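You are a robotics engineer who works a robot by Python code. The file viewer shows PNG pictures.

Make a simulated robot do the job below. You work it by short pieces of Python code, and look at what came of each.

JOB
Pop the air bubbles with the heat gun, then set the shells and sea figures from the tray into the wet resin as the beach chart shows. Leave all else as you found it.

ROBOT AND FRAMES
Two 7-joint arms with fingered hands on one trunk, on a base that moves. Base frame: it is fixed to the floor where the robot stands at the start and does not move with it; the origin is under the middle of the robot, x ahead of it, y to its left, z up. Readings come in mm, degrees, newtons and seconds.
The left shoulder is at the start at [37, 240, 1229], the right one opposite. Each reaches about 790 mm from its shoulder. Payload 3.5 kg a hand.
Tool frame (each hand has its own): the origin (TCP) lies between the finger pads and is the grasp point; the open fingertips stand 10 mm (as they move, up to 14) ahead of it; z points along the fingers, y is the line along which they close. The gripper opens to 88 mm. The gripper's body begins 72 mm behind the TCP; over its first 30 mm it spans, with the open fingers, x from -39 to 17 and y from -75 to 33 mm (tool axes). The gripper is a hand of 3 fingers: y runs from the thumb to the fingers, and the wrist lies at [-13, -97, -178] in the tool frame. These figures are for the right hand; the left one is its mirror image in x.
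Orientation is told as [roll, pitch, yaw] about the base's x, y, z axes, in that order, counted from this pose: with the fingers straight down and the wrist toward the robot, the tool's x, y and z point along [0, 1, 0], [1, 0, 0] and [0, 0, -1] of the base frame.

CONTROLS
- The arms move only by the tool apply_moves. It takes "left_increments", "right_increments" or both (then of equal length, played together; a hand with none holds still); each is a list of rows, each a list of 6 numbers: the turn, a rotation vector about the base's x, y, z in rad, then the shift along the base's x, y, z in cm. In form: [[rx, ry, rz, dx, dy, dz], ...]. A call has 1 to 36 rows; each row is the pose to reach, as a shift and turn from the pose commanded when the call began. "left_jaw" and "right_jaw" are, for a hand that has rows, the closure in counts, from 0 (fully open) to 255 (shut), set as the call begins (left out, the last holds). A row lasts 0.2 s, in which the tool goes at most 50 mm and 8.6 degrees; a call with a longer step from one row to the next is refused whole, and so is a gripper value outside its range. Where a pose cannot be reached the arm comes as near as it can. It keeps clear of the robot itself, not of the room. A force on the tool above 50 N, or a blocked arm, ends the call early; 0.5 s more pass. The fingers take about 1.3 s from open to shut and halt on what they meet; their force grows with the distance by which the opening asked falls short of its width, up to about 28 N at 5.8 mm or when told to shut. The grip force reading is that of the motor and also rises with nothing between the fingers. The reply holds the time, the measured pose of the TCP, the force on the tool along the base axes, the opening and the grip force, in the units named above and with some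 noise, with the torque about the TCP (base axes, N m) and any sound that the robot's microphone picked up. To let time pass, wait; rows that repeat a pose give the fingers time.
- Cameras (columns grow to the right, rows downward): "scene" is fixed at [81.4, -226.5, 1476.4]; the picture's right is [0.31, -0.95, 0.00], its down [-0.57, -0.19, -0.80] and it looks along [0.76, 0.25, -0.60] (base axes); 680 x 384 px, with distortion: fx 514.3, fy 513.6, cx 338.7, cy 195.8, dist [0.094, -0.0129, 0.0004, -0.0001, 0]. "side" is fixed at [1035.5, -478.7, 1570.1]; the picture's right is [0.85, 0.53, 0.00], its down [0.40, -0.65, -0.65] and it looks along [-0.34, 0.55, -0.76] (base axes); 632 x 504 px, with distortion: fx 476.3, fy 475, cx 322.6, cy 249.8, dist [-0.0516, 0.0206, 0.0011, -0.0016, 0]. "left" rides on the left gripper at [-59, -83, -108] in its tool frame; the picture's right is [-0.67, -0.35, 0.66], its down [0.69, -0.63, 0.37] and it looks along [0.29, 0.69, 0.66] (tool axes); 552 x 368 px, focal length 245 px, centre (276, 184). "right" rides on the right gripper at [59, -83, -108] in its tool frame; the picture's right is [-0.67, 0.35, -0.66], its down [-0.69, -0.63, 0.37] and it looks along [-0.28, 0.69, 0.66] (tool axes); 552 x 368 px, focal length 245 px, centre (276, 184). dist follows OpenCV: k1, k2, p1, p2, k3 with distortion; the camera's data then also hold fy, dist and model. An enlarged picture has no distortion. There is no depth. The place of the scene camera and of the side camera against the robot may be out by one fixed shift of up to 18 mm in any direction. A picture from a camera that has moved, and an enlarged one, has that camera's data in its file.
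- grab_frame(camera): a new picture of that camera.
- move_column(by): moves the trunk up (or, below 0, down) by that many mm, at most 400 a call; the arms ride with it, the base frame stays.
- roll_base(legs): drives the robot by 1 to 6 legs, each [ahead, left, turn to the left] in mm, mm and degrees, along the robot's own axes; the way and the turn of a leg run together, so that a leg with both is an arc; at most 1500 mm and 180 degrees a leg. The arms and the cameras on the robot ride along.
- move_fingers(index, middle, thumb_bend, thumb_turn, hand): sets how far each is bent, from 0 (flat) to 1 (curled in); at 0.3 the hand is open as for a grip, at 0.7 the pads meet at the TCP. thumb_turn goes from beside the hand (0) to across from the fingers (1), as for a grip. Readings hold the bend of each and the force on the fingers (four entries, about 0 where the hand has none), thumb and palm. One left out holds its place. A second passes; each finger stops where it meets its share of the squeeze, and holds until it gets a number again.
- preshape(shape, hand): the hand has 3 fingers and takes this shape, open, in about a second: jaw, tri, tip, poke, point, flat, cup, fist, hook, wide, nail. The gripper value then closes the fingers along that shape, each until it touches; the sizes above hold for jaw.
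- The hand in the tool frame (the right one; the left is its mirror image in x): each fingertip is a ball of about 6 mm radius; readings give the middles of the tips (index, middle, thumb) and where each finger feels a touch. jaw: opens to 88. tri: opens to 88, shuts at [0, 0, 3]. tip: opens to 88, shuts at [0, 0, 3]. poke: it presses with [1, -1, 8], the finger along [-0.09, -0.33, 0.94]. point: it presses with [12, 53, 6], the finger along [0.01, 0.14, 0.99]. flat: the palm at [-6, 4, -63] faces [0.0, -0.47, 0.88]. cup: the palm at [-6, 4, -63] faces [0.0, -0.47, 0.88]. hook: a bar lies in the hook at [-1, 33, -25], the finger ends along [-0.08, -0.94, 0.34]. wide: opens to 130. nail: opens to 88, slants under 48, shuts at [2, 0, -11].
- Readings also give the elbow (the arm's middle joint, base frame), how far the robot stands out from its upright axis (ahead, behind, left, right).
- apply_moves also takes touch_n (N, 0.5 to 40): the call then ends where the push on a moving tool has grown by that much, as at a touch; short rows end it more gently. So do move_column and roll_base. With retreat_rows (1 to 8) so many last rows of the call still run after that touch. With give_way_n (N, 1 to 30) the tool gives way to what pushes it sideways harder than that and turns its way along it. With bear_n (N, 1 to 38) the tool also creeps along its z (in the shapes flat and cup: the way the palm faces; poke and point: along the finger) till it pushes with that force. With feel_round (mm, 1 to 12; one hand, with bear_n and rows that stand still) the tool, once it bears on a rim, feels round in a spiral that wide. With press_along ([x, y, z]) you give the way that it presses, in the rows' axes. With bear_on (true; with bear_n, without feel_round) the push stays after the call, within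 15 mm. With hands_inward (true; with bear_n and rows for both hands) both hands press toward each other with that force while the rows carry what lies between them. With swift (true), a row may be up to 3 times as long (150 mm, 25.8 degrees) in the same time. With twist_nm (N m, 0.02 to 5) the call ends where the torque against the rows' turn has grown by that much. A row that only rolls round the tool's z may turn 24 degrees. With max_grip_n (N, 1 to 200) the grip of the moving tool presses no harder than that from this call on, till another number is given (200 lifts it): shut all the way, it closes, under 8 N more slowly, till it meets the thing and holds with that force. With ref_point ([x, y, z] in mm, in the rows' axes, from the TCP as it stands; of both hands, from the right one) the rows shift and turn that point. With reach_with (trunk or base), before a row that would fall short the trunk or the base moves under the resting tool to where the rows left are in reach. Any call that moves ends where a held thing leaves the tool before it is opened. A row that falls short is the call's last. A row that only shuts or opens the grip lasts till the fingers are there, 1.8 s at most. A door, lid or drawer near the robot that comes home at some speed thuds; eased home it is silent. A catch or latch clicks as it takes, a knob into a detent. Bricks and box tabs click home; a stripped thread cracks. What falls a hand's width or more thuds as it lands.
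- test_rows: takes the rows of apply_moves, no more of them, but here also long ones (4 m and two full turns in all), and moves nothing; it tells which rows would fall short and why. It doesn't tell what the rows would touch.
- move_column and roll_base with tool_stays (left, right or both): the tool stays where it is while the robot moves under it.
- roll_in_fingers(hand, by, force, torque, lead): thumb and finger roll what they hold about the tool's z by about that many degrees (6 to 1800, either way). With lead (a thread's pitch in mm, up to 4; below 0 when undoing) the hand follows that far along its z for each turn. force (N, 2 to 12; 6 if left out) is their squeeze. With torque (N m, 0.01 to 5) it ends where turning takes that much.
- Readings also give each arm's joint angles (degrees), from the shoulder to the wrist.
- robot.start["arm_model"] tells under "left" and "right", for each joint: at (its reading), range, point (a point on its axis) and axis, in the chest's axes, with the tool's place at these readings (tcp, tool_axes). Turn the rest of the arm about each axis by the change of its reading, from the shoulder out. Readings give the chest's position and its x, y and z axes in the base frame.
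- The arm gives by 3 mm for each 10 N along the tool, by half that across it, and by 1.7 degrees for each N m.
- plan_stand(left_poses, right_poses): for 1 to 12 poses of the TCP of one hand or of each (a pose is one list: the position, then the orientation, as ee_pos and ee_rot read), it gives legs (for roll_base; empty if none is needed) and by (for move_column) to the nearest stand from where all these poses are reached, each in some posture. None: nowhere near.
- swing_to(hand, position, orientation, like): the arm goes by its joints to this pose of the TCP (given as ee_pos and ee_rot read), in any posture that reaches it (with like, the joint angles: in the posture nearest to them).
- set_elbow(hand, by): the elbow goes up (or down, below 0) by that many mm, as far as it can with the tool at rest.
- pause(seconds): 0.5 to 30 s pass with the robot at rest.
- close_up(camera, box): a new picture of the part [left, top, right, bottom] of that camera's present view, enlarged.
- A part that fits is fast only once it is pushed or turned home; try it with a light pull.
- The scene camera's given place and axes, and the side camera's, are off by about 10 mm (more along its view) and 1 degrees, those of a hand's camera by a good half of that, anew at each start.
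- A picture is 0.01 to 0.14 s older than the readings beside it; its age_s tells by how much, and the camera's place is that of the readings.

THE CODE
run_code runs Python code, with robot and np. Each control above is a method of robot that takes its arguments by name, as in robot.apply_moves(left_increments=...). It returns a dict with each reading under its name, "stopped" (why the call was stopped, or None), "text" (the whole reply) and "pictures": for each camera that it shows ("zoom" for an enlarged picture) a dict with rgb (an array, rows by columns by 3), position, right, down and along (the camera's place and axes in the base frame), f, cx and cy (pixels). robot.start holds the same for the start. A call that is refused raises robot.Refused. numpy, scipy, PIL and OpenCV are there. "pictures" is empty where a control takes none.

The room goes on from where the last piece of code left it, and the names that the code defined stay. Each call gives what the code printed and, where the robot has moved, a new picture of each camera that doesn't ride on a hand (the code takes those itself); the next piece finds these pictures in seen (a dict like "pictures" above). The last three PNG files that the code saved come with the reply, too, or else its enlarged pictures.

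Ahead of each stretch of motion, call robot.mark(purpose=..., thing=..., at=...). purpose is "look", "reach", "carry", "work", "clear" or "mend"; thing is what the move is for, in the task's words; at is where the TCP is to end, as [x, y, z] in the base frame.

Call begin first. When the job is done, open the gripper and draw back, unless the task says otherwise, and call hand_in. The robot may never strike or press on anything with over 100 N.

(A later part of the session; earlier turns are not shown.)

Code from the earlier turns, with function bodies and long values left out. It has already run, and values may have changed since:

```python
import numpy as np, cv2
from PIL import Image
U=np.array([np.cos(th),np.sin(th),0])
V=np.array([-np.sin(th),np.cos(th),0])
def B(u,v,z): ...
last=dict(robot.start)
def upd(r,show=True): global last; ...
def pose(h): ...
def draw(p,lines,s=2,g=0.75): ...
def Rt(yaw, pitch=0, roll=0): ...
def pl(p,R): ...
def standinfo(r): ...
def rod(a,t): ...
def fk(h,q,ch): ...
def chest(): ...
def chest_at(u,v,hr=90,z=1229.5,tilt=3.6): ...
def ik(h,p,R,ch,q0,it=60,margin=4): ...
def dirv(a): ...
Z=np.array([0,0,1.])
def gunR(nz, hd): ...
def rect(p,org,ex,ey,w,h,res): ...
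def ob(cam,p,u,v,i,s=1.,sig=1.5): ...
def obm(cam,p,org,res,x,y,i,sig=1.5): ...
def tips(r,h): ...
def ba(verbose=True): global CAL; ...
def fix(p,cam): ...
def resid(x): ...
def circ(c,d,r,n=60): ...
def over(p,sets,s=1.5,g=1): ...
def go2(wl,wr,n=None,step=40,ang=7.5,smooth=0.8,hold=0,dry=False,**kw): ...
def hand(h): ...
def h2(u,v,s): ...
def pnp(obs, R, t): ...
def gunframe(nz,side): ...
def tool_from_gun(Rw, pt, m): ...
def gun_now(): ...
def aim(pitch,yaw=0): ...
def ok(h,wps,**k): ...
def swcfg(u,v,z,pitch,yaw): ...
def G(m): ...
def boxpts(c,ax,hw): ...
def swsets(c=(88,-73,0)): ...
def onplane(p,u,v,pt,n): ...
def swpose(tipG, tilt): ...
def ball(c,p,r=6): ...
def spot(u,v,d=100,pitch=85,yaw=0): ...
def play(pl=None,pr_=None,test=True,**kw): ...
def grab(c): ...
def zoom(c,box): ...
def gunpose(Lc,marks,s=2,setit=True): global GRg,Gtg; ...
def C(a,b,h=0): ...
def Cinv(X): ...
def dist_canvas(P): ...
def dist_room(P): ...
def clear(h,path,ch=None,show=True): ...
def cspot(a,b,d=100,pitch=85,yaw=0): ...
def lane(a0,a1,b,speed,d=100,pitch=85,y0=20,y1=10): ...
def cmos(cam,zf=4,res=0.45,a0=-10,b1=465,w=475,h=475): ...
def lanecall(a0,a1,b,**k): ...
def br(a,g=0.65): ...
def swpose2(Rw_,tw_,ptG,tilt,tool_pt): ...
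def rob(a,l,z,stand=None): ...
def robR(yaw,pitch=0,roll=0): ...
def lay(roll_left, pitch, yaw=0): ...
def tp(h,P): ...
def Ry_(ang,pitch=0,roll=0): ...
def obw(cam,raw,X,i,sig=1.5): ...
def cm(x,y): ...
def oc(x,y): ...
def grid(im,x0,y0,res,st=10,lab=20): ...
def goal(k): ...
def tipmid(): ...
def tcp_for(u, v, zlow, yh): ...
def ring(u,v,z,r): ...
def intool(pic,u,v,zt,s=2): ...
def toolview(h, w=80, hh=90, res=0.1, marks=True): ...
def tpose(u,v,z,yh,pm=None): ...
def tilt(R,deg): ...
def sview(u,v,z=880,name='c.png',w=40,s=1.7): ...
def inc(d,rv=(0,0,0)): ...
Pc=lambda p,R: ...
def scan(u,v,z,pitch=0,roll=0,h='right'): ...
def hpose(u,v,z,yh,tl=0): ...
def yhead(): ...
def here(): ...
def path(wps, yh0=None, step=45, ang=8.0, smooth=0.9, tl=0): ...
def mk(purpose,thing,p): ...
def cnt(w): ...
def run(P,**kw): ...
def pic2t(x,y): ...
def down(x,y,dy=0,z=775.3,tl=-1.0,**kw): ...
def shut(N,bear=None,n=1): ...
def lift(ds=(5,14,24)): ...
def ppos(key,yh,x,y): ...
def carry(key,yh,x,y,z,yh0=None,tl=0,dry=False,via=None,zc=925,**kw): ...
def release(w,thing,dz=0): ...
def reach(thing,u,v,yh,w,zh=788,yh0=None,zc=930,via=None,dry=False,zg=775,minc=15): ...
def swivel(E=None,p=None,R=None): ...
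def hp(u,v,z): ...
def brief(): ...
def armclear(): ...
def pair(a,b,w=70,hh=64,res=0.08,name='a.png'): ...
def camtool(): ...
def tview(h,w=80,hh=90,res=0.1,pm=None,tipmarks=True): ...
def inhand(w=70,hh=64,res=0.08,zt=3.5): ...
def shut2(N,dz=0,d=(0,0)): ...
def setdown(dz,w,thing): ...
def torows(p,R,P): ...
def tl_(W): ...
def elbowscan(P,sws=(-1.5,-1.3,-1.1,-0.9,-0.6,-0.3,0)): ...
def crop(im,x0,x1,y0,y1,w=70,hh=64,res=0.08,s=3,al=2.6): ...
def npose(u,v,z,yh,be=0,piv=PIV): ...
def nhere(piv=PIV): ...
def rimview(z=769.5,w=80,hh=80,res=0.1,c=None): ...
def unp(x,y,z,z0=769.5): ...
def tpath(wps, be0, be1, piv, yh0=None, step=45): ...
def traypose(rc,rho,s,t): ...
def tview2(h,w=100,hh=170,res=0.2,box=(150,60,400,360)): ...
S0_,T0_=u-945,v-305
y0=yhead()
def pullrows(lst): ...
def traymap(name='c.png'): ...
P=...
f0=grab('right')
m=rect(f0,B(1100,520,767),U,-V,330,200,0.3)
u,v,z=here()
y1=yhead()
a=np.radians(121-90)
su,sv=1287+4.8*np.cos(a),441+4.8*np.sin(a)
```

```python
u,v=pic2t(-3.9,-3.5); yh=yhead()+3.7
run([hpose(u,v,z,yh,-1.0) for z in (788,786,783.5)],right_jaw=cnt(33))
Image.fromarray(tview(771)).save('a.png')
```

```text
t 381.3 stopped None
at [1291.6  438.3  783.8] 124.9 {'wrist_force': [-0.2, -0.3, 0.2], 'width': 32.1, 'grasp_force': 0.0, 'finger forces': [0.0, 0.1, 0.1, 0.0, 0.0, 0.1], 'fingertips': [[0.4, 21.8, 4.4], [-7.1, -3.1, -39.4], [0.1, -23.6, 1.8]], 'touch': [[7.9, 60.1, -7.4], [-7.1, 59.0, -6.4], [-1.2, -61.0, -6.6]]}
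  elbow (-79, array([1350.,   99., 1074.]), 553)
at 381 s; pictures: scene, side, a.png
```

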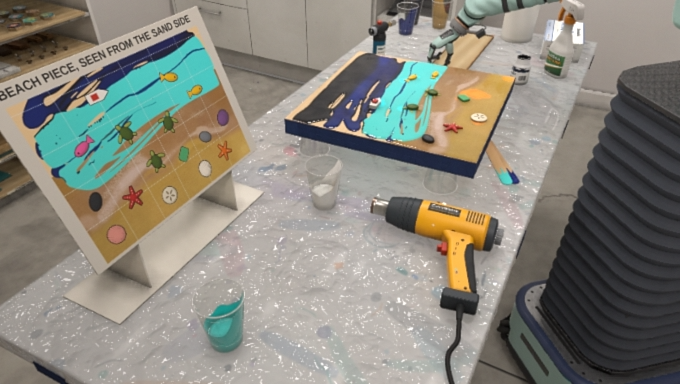

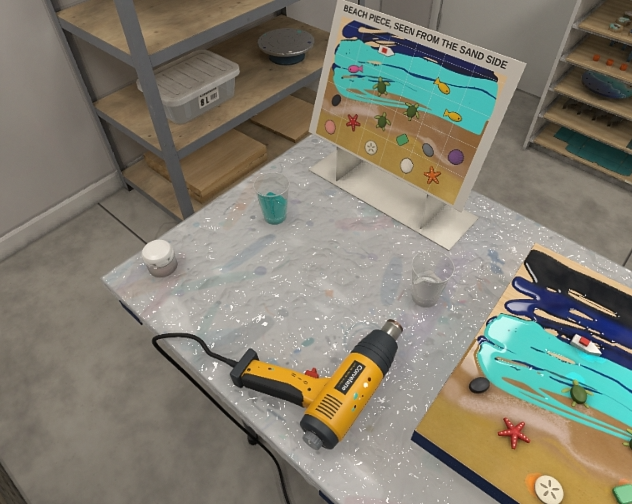

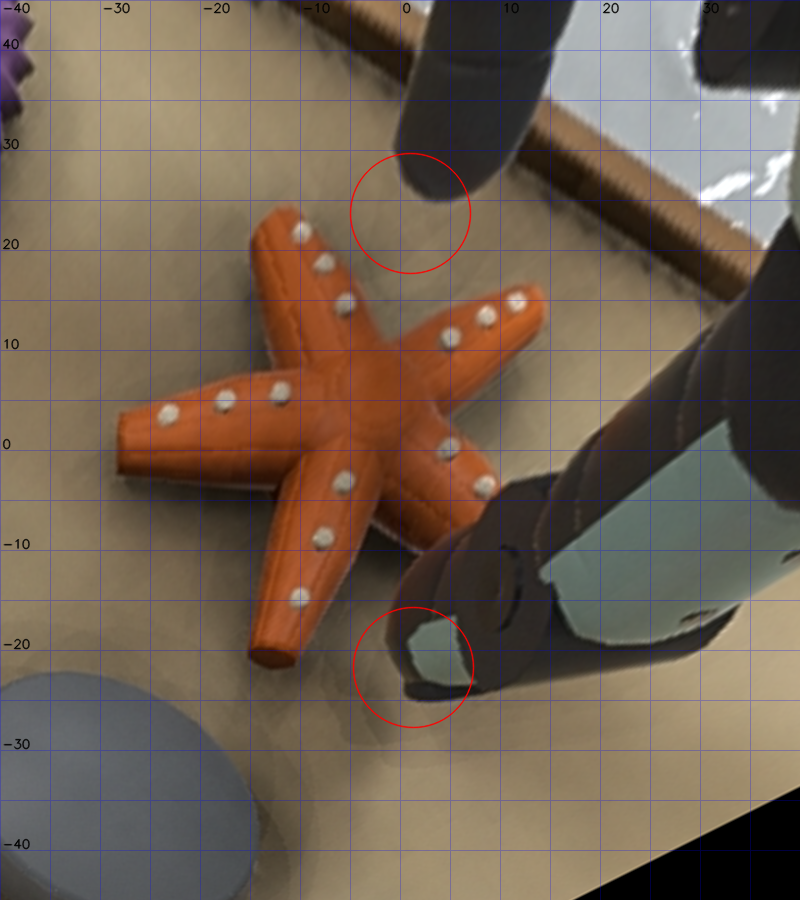

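```python
down(-0.3,1.0,0,z=776.3,tl=-1.0)
shut(1.5,n=2)
i0=inhand()
mk('carry','orange starfish',pose('right')[0]+Z*24)
lift()
i1=inhand(); pair(i0,i1)
```

```text
t 382.2 stopped None
at [1289.5  439.3  776.3] 125.0 {'wrist_force': [0.4, 0.1, -0.4], 'width': 32.2, 'grasp_force': 0.0, 'finger forces': [0.0, 0.0, 0.0, 0.0, 0.0, 0.0], 'fingertips': [[0.4, 21.8, 4.4], [-7.1, -3.1, -39.4], [0.1, -23.6, 1.8]], 'touch': [[7.9, 60.1, -7.4], [-7.1, 59.0, -6.4], [-1.2, -61.0, -6.6]]}
  elbow (-75, array([1341.,  105., 1066.]), 558)
t 383.4 stopped None
at [1289.5  439.5  776.4] 125.0 {'wrist_force': [-0.4, 0.3, 1.2], 'width': 17.4, 'grasp_force': 1.6, 'finger forces': [1.5, 0.0, 0.0, 0.0, 1.6, 0.1], 'fingertips': [[0.5, 14.7, 3.7], [-7.3, -3.1, -40.9], [0.9, -18.4, 2.9]], 'touch': [[0.1, 9.9, 2.7], None, [0.2, -12.7, 2.7]]}
  elbow (-75, array([1341.,  105., 1066.]), 559)
t 384.4 stopped None
at [1287.3  438.9  801.3] 125.0 {'wrist_force': [0.0, 0.4, 0.4], 'width': 17.4, 'grasp_force': 2.0, 'finger forces': [1.4, 0.0, 0.0, 0.0, 1.6, 0.1], 'fingertips': [[0.3, 12.4, 3.0], [-6.7, -3.6, -42.5], [0.9, -18.4, 2.9]], 'touch': [[0.2, 10.5, 3.0], None, [0.5, -13.1, 3.1]]}
  elbow (-79, array([1354.,   97., 1083.]), 545)
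at 384 s; pictures: scene, side, a.png
```

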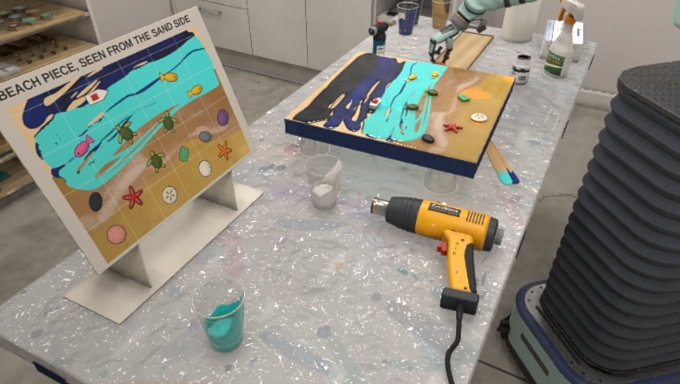

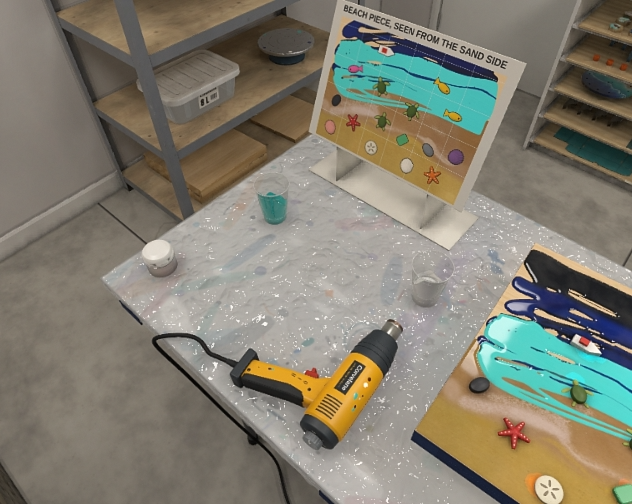

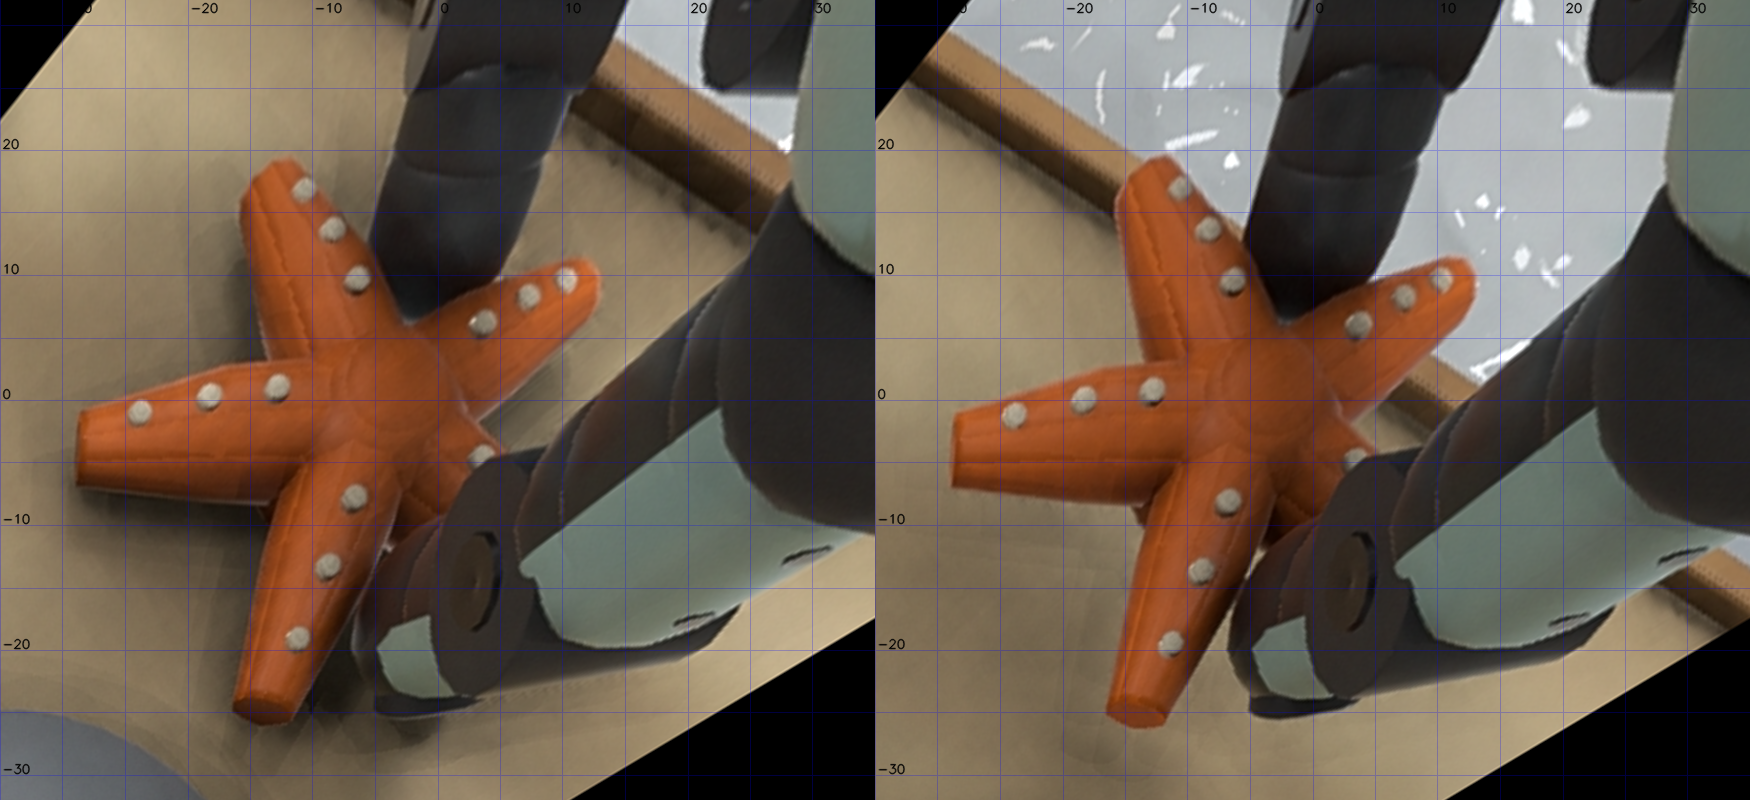

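```python
u,v=ppos('ostar',104,-4.6,-0.5)
mk('carry','orange starfish',hpose(u,v,883.5,104)[0])
r=carry('ostar',104,-4.6,-0.5,889,tl=-1.0,via=[(1270,420,880,123),(1205,365,925,117),(1062,228,920,105)])
if r:
    i2=inhand(); pair(i1,i2); sview(u,v); print(armclear())
```

```text
right {'wrist': (149, 'canvas', 13), 'flange': (94, 'canvas', 13), 'cam': (118, 'canvas', 13), 'knuckles': (62, 'canvas', 13), 'forearm(low elbow)': (55, 'sprayh1', 2), 'elbow(low)': (44, 'sprayh1', 2)}
14 every row is in reach
t 388.0 stopped None
at [1048.6  209.7  889.3] 104.6 {'wrist_force': [-0.2, 0.3, -0.8], 'width': 16.8, 'grasp_force': 1.7, 'finger forces': [1.8, 0.1, 0.1, 0.0, 1.8, 0.0], 'fingertips': [[0.5, 13.6, 3.8], [-6.7, -3.6, -42.5], [-0.5, -16.7, 1.0]], 'touch': [[-0.7, 9.9, 3.5], None, [-0.7, -12.6, 2.4]]}
  elbow (-72, array([1369.,   69., 1072.]), 257)
{'sprayh1': 62}
at 388 s; pictures: scene, side, a.png, c.png
```

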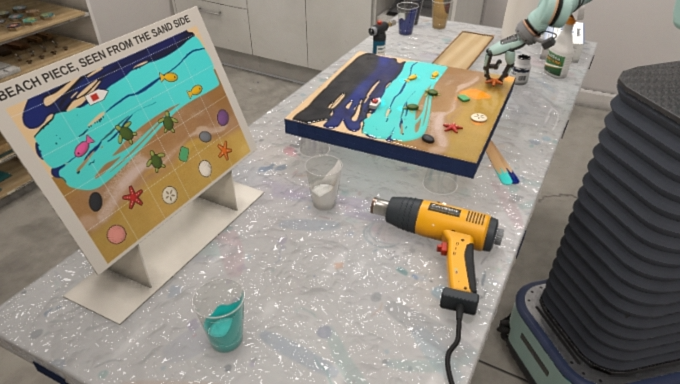

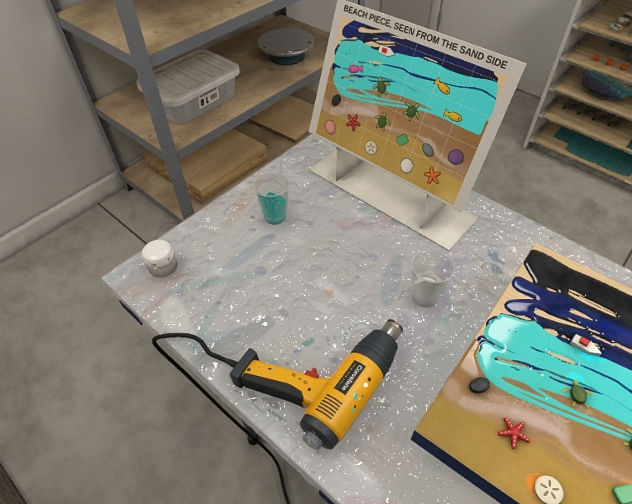

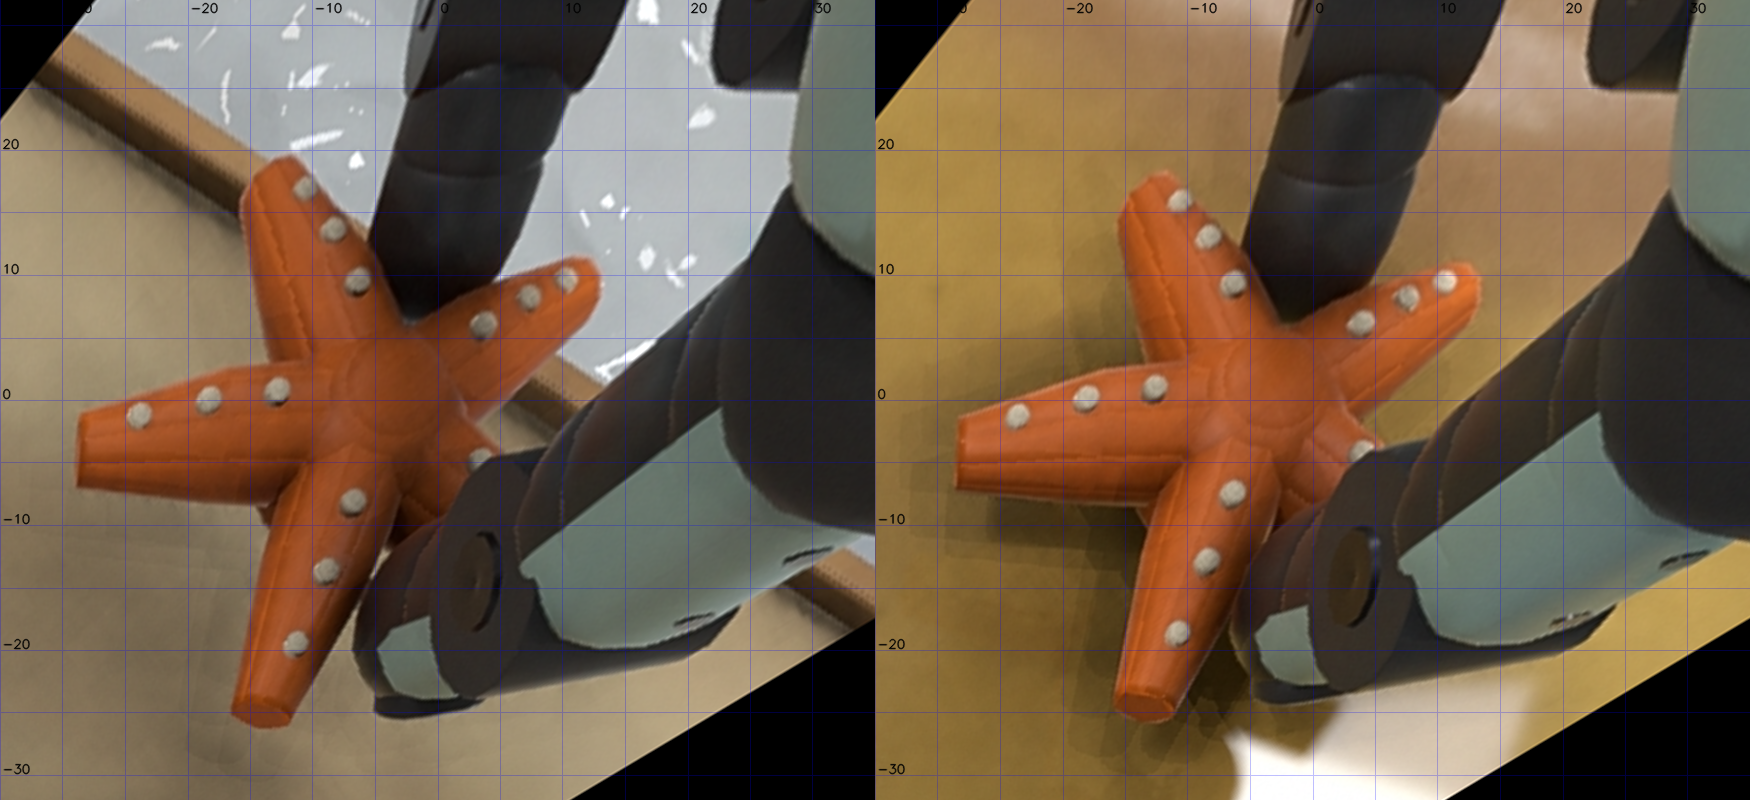

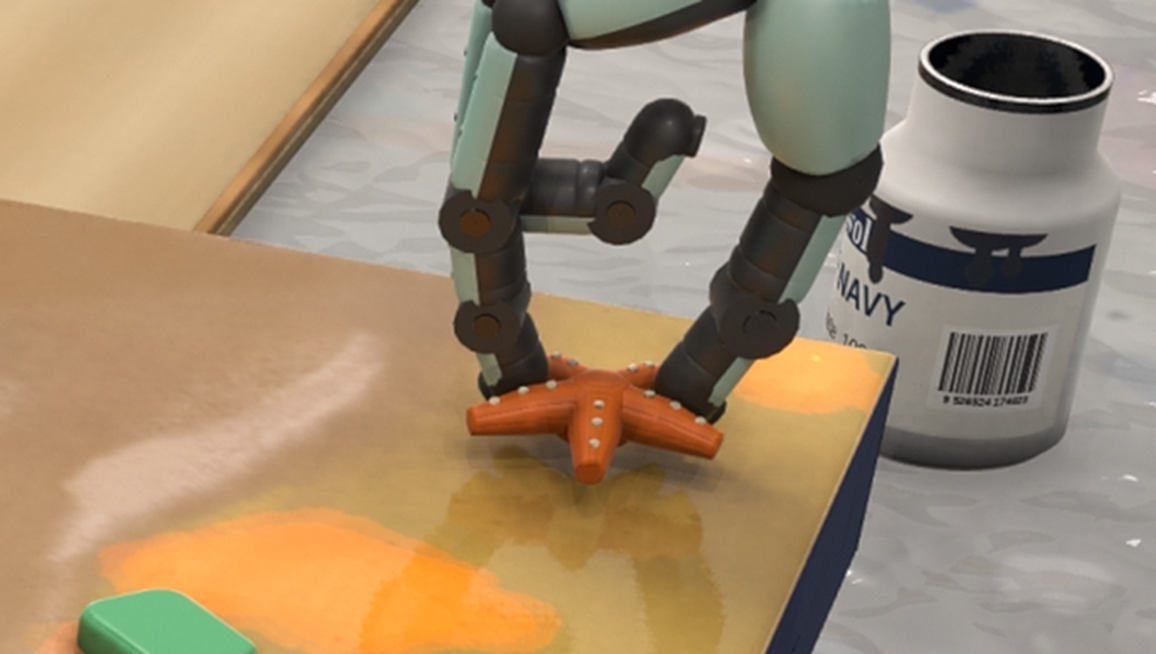

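```python
setdown(6.2,27,'orange starfish')
u0,v0,z0=here(); y0=yhead(); sview(u0,v0)
P=path([(u0,v0,z0+24,y0),(u0+25,v0+18,928,y0-1),(1200,330,925,92),(1275,385,860,87),(1287,393,825,86)])
c=clear('right',P)
mk('reach','grey pebble',hpose(1287,393,762,86)[0]); run(P)
r=upd(robot.preshape(shape='nail',hand='right')); brief()
run([hpose(1287,393,z,86) for z in (820,810,798,788,783,781)],right_jaw=cnt(34))
print(armclear()); Image.fromarray(tview(772)).save('a.png')
```

```text
t 388.9 stopped None
at [1048.4  209.4  883. ] 104.6 {'wrist_force': [0.1, -0.1, -0.3], 'width': 16.8, 'grasp_force': 1.3, 'finger forces': [1.6, 0.0, 0.1, 0.0, 1.7, 0.0], 'fingertips': [[0.5, 13.6, 3.8], [-6.7, -3.6, -42.5], [-0.5, -16.7, 1.0]], 'touch': [[0.6, 10.1, 4.0], None, [1.5, -13.0, 1.3]]}
  elbow (-70, array([1369.,   65., 1063.]), 261)
t 390.4 stopped None
at [1047.9  209.6  882.9] 104.6 {'wrist_force': [0.4, 0.1, 0.0], 'width': 28.5, 'grasp_force': 0.0, 'finger forces': [0.0, 0.0, 0.0, 0.0, 0.0, 0.0], 'fingertips': [[-0.1, 18.9, 3.1], [-6.3, -3.0, -40.5], [0.6, -19.8, 2.5]], 'touch': [[0.6, 10.1, 4.0], None, [1.5, -13.0, 1.3]]}
  elbow (-71, array([1365.,   67., 1068.]), 261)
right {'wrist': (130, 'navy', 9), 'flange': (107, 'canvas', 0), 'cam': (111, 'canvas', 9), 'knuckles': (75, 'canvas', 0), 'forearm(low elbow)': (52, 'sprayh1', 9), 'elbow(low)': (47, 'sprayh1', 0)}
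t 392.9 stopped None
at [1287.9  394.3  822.9] 86.0 {'wrist_force': [-0.1, 0.5, -0.8], 'width': 28.8, 'grasp_force': 0.0, 'finger forces': [0.1, 0.0, 0.0, 0.0, 0.0, 0.0], 'fingertips': [[-0.1, 18.9, 3.1], [-6.3, -3.0, -40.5], [0.6, -19.8, 2.5]], 'touch': [[0.6, 10.1, 4.0], None, [1.5, -13.0, 1.3]]}
  elbow (-89, array([1403.,   53., 1110.]), 458)
t 393.8 stopped None
at [1287.7  394.4  822.7] 86.0 {'wrist_force': [-0.3, -0.2, 0.2], 'width': 82.7, 'grasp_force': 0.1, 'finger forces': [0.0, 0.0, 0.0, 0.1, 0.0, 0.0], 'fingertips': [[-0.4, 49.2, 2.9], [-6.3, -3.0, -40.5], [-0.5, -49.1, 1.1]], 'touch': [[0.6, 10.1, 4.0], None, [1.5, -13.0, 1.3]]}
  elbow (-88, array([1401.,   52., 1108.]), 458)
t 395.5 stopped None
at [1286.6  391.8  782.1] 86.0 {'wrist_force': [-0.2, -0.1, -0.6], 'width': 37.5, 'grasp_force': 0.0, 'finger forces': [0.0, 0.1, 0.0, 0.0, 0.0, 0.0], 'fingertips': [[1.4, 24.5, -11.6], [-6.3, -3.0, -40.5], [1.1, -26.0, -11.2]], 'touch': [[0.6, 10.1, 4.0], None, [1.5, -13.0, 1.3]]}
  elbow (-86, array([1389.,   51., 1081.]), 478)
{'sprayh1': 48, 'sprayh2': 60}
at 395 s; pictures: scene, side, c.png, a.png
```

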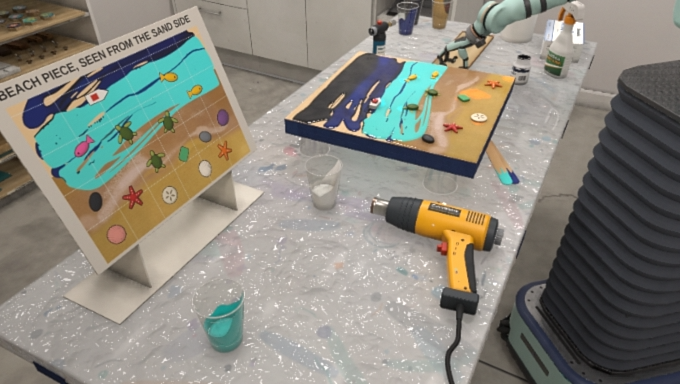

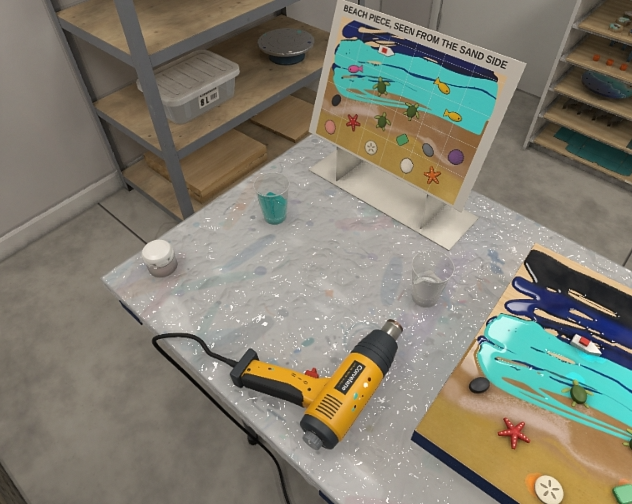

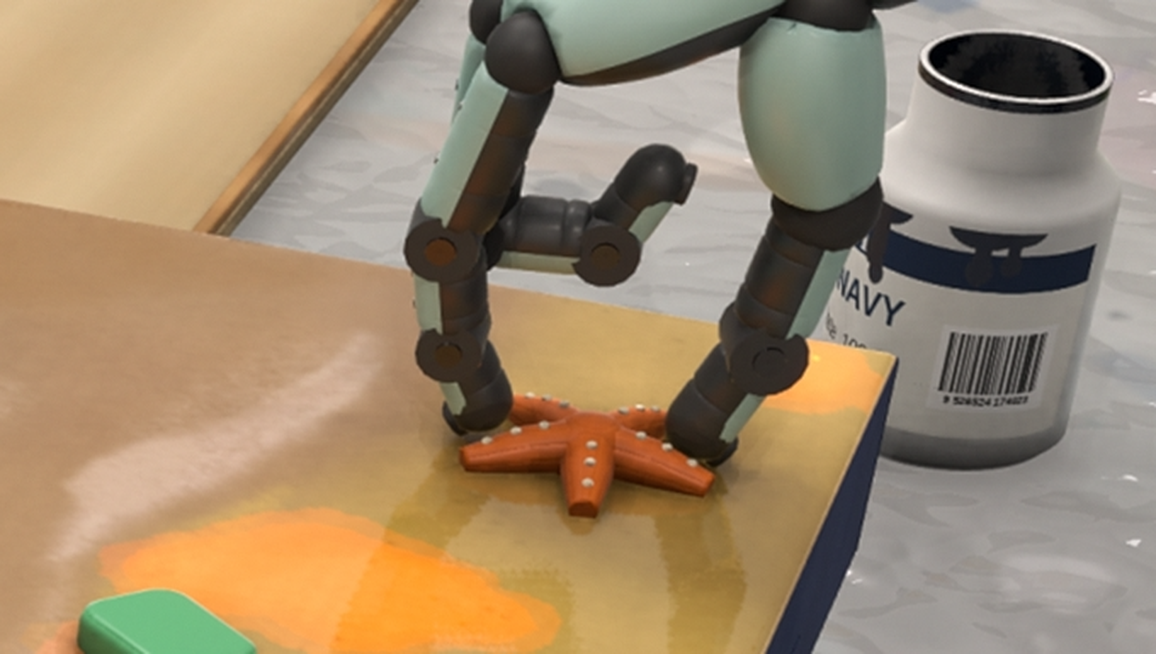

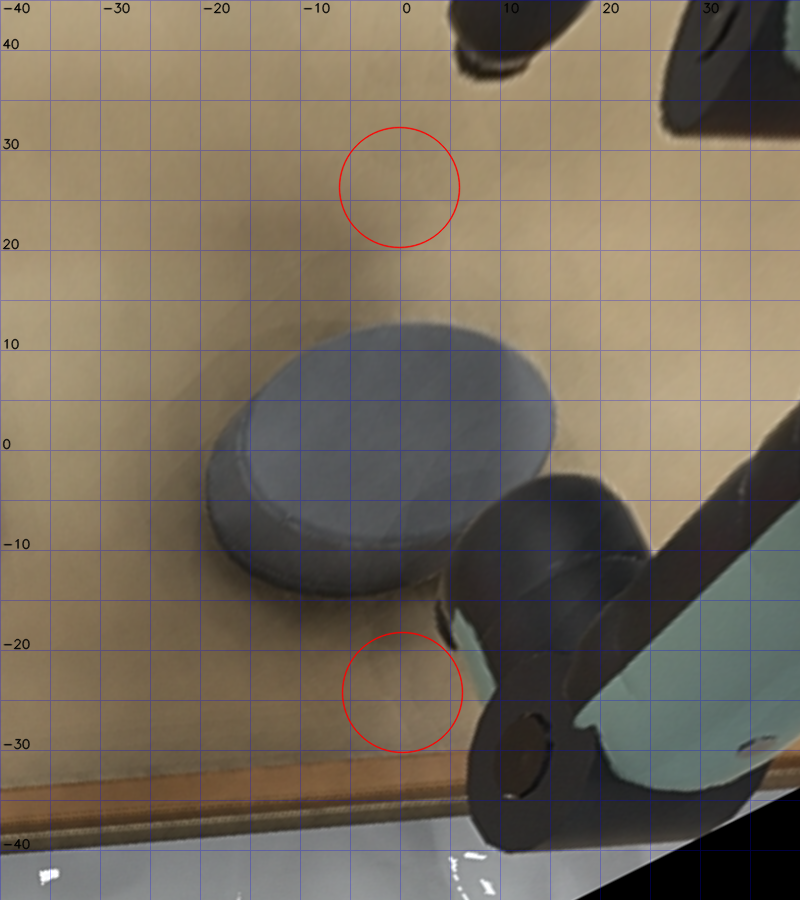

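```python
down(-1.6,2.0,9,z=762.0,tl=0)
shut(5,bear=2.5)
i0=inhand(zt=-8)
mk('carry','grey pebble',pose('right')[0]+Z*20)
lift((5,12,20))
i1=inhand(zt=-8); pair(i0,i1)
```

```text
Traceback (most recent call last):
  File "code199", line 1, in <module>
    down(-1.6,2.0,9,z=762.0,tl=0)
    ~~~~^^^^^^^^^^^^^^^^^^^^^^^^^
  File "code101", line 5, in down
    return run([hpose(u,v,zz,yh,tl) for zz in (z0-0.35*(z0-z),z+1.5,z)],**kw)
  File "code100", line 27, in run
    r=upd(robot.apply_moves(right_increments=rw,**kw)); brief()
          ~~~~~~~~~~~~~~~~~^^^^^^^^^^^^^^^^^^^^^^^^^^
Refused: row 1 steps farther than a row can; nothing moved
at 395 s; pictures: scene, side
```

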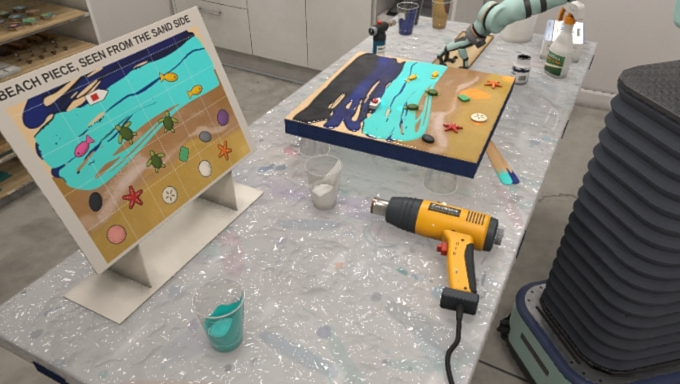

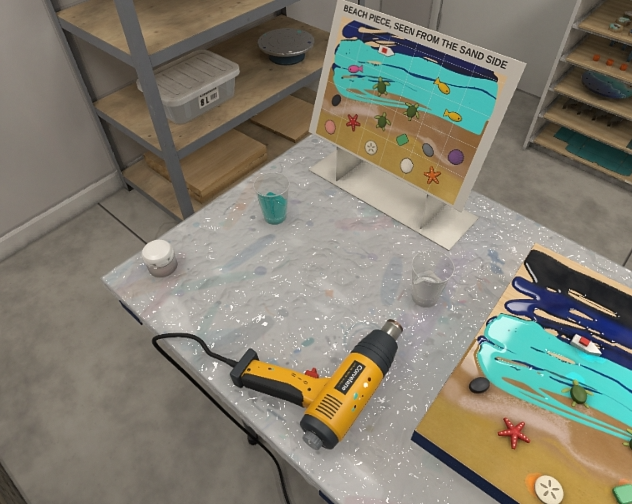

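```python
def down(x,y,dy=0,z=775.3,tl=-1.0,**kw):
    u,v=pic2t(x,y); y0=yhead(); z0=here()[2]
    return run([hpose(u,v,zz,y0+dy*f,tl) for zz,f in ((z0-0.25*(z0-z),0.6),(z0-0.6*(z0-z),1),(z+1.5,1),(z,1))],**kw)
down(-1.6,2.0,9,z=762.0,tl=0)
shut(5,bear=2.5)
i0=inhand(zt=-8)
mk('carry','grey pebble',pose('right')[0]+Z*20)
lift((5,12,20))
i1=inhand(zt=-8); pair(i0,i1)
```

```text
t 396.8 stopped None
at [1284.8  394.5  762.6] 94.6 {'wrist_force': [1.2, -0.1, 2.0], 'width': 34.2, 'grasp_force': 0.0, 'finger forces': [0.0, 0.0, 0.0, 0.1, 1.3, 0.0], 'fingertips': [[0.9, 23.4, -10.8], [-7.2, -3.0, -39.1], [0.5, -23.7, -11.2]], 'touch': [None, None, [0.0, -32.4, -7.5]]}
  elbow (-92, array([1383.,   65., 1086.]), 497)
t 398.3 stopped None
at [1285.9  394.   761.8] 94.6 {'wrist_force': [1.0, 0.3, 2.8], 'width': 18.2, 'grasp_force': 5.8, 'finger forces': [5.6, 0.1, 0.0, 0.0, 6.0, 0.0], 'fingertips': [[1.8, 14.3, -10.8], [-7.9, -3.0, -44.4], [1.7, -16.7, -12.8]], 'touch': [[2.7, 10.4, -9.3], None, [0.7, -11.1, -10.0]]}
  elbow (-93, array([1384.,   64., 1089.]), 498)
t 399.2 stopped None
at [1285.  394.  781.] 95.1 {'wrist_force': [0.1, -0.5, -0.8], 'width': 17.4, 'grasp_force': 4.6, 'finger forces': [4.8, 0.0, 0.0, 0.0, 4.9, 0.1], 'fingertips': [[2.3, 13.9, -9.5], [-6.7, -2.4, -46.7], [1.7, -17.0, -10.9]], 'touch': [[2.5, 11.0, -8.4], None, [1.0, -11.8, -9.8]]}
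  elbow (-95, array([1390.,   66., 1101.]), 486)
at 399 s; pictures: scene, side, a.png
```

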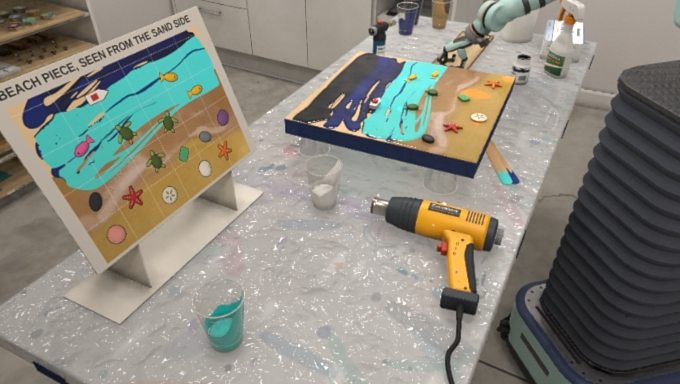

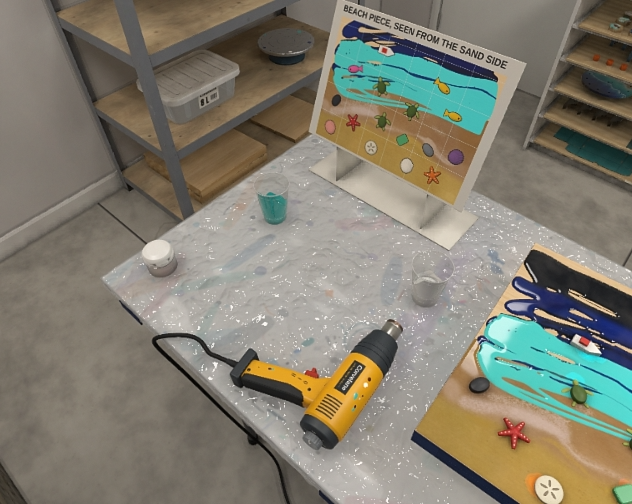

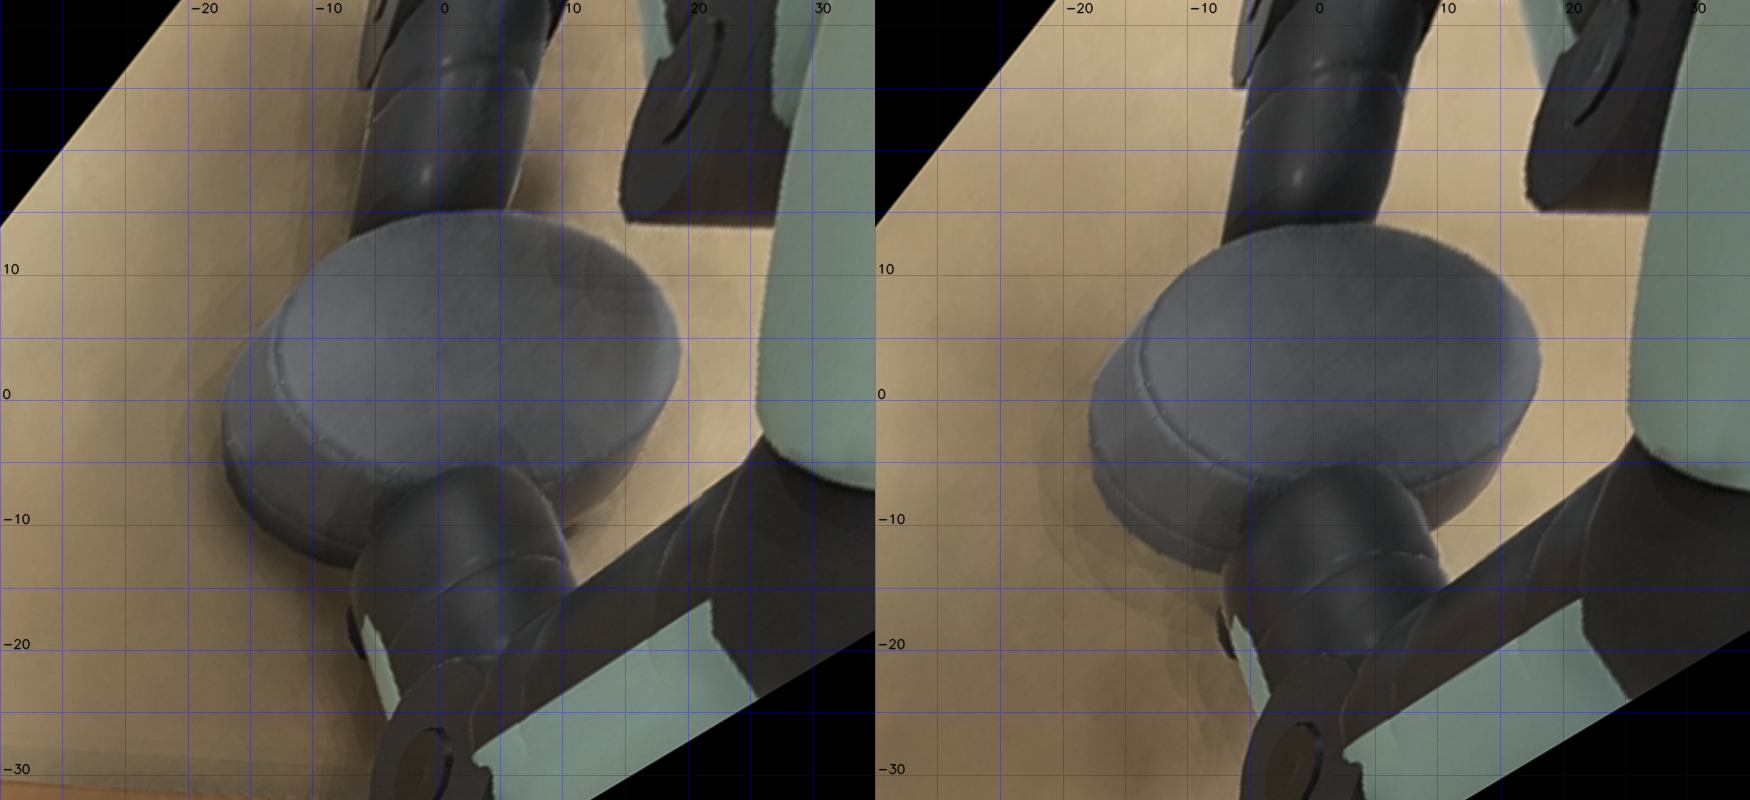

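```python
u,v=ppos('gpeb',64,-0.7,0.7)
mk('carry','grey pebble',hpose(u,v,869,64)[0])
r=carry('gpeb',64,-0.7,0.7,877,via=[(1272,385,870,92),(1210,355,915,84),(1025,272,908,66)])
if r:
    i2=inhand(zt=-8); pair(i1,i2); sview(u,v); print(armclear())
```

```text
right {'wrist': (108, 'navy', 0), 'flange': (82, 'canvas', 13), 'cam': (98, 'canvas', 13), 'knuckles': (50, 'canvas', 13), 'forearm(low elbow)': (51, 'sprayh1', 0), 'elbow(low)': (46, 'sprayh1', 5)}
14 every row is in reach
t 402.3 stopped None
at [1003.2  260.8  875.5] 64.1 {'wrist_force': [0.6, -1.4, 0.0], 'width': 16.2, 'grasp_force': 5.3, 'finger forces': [4.4, 0.0, 0.0, 0.1, 4.5, 0.0], 'fingertips': [[1.9, 13.5, -10.5], [-7.1, -1.7, -48.3], [1.7, -17.0, -10.9]], 'touch': [[1.0, 10.1, -8.1], None, [0.9, -12.0, -10.0]]}
  elbow (-51, array([1250.,  110., 1005.]), 342)
{}
at 402 s; pictures: scene, side, a.png, c.png
```

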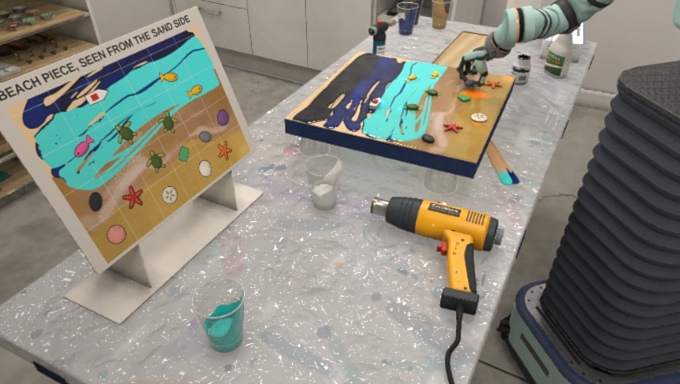

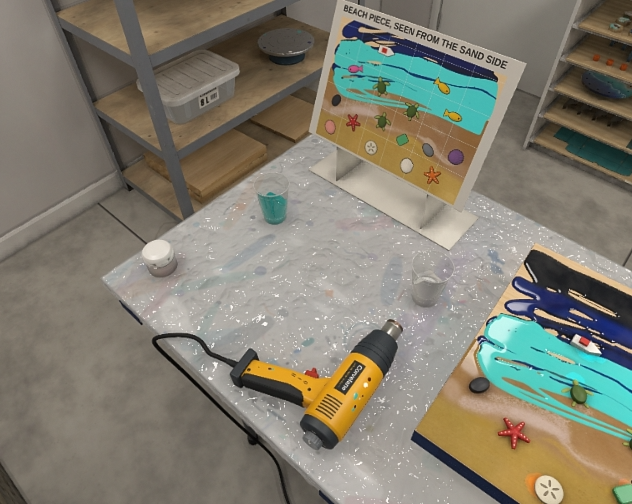

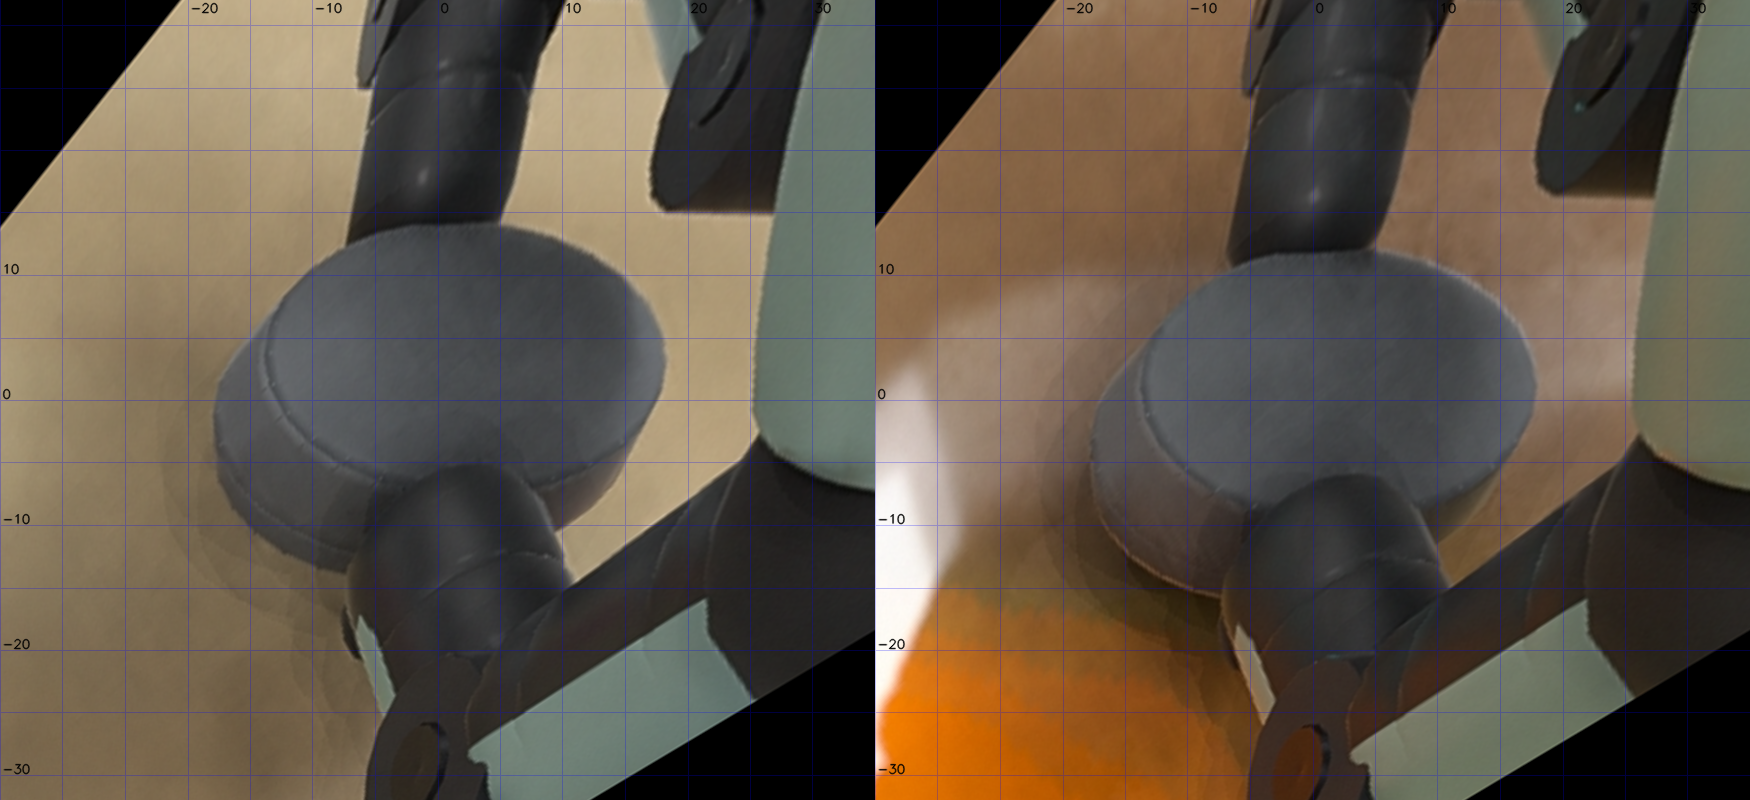

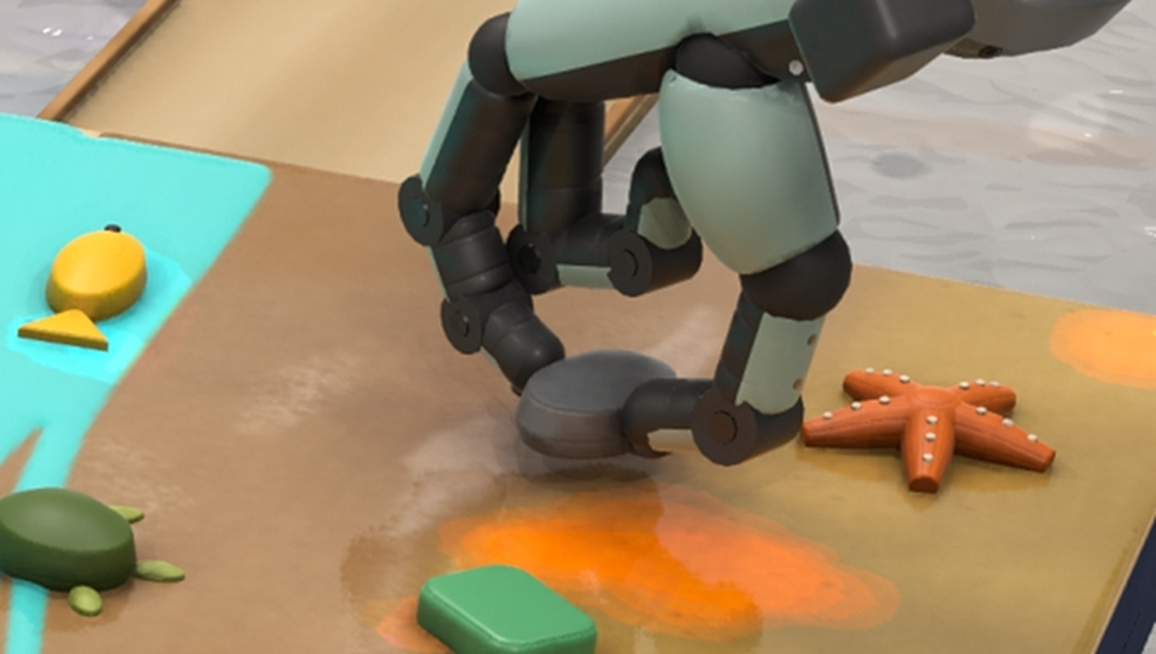

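```python
setdown(5.3,28,'grey pebble')
u0,v0,z0=here(); y0=yhead(); sview(u0,v0)
via=[(u0,v0,z0+24,y0),(u0+25,v0+15,918,y0+2),(1185,368,918,86),(1222,392,860,92)]
r=reach('pink fish',1223,393,92,30,zh=781,via=via,zg=762)
print(armclear()); Image.fromarray(tview(772,w=110,hh=110,res=0.12)).save('a.png')
```

```text
t 403.0 stopped None
at [1004.9  260.9  871.5] 64.1 {'wrist_force': [-0.3, -0.5, 0.6], 'width': 16.2, 'grasp_force': 5.0, 'finger forces': [4.4, 0.1, 0.0, 0.0, 4.5, 0.0], 'fingertips': [[1.9, 13.5, -10.5], [-7.1, -1.7, -48.3], [1.7, -17.0, -10.9]], 'touch': [[1.3, 10.1, -7.7], None, [0.8, -11.5, -10.7]]}
  elbow (-51, array([1252.,  108., 1006.]), 344)
t 404.4 stopped None
at [1004.9  260.9  871.8] 64.1 {'wrist_force': [1.0, -0.3, -0.3], 'width': 27.3, 'grasp_force': 0.1, 'finger forces': [0.0, 0.0, 0.0, 0.0, 0.0, 0.0], 'fingertips': [[0.8, 20.0, -10.0], [-6.1, -2.7, -40.4], [0.5, -21.0, -11.5]], 'touch': [[1.3, 10.1, -7.7], None, [0.8, -11.5, -10.7]]}
  elbow (-51, array([1252.,  108., 1006.]), 343)
right {'wrist': (94, 'canvas', 10), 'flange': (78, 'table', 10), 'cam': (38, 'canvas', 10), 'knuckles': (46, 'table', 10), 'forearm(low elbow)': (46, 'canvas', 10), 'elbow(low)': (45, 'sprayh1', 5)}
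10 every row is in reach
t 407.0 stopped None
at [1224.   393.2  781.7] 91.8 {'wrist_force': [0.2, 0.1, -0.5], 'width': 29.5, 'grasp_force': 0.1, 'finger forces': [0.0, 0.1, 0.1, 0.0, 0.0, 0.0], 'fingertips': [[0.3, 21.4, -10.4], [-6.8, -3.1, -39.0], [1.1, -22.0, -11.6]], 'touch': [[1.3, 10.1, -7.7], None, [0.8, -11.5, -10.7]]}
  elbow (-83, array([1368.,   70., 1074.]), 466)
{'sprayh1': 62}
at 407 s; pictures: scene, side, c.png, a.png
```

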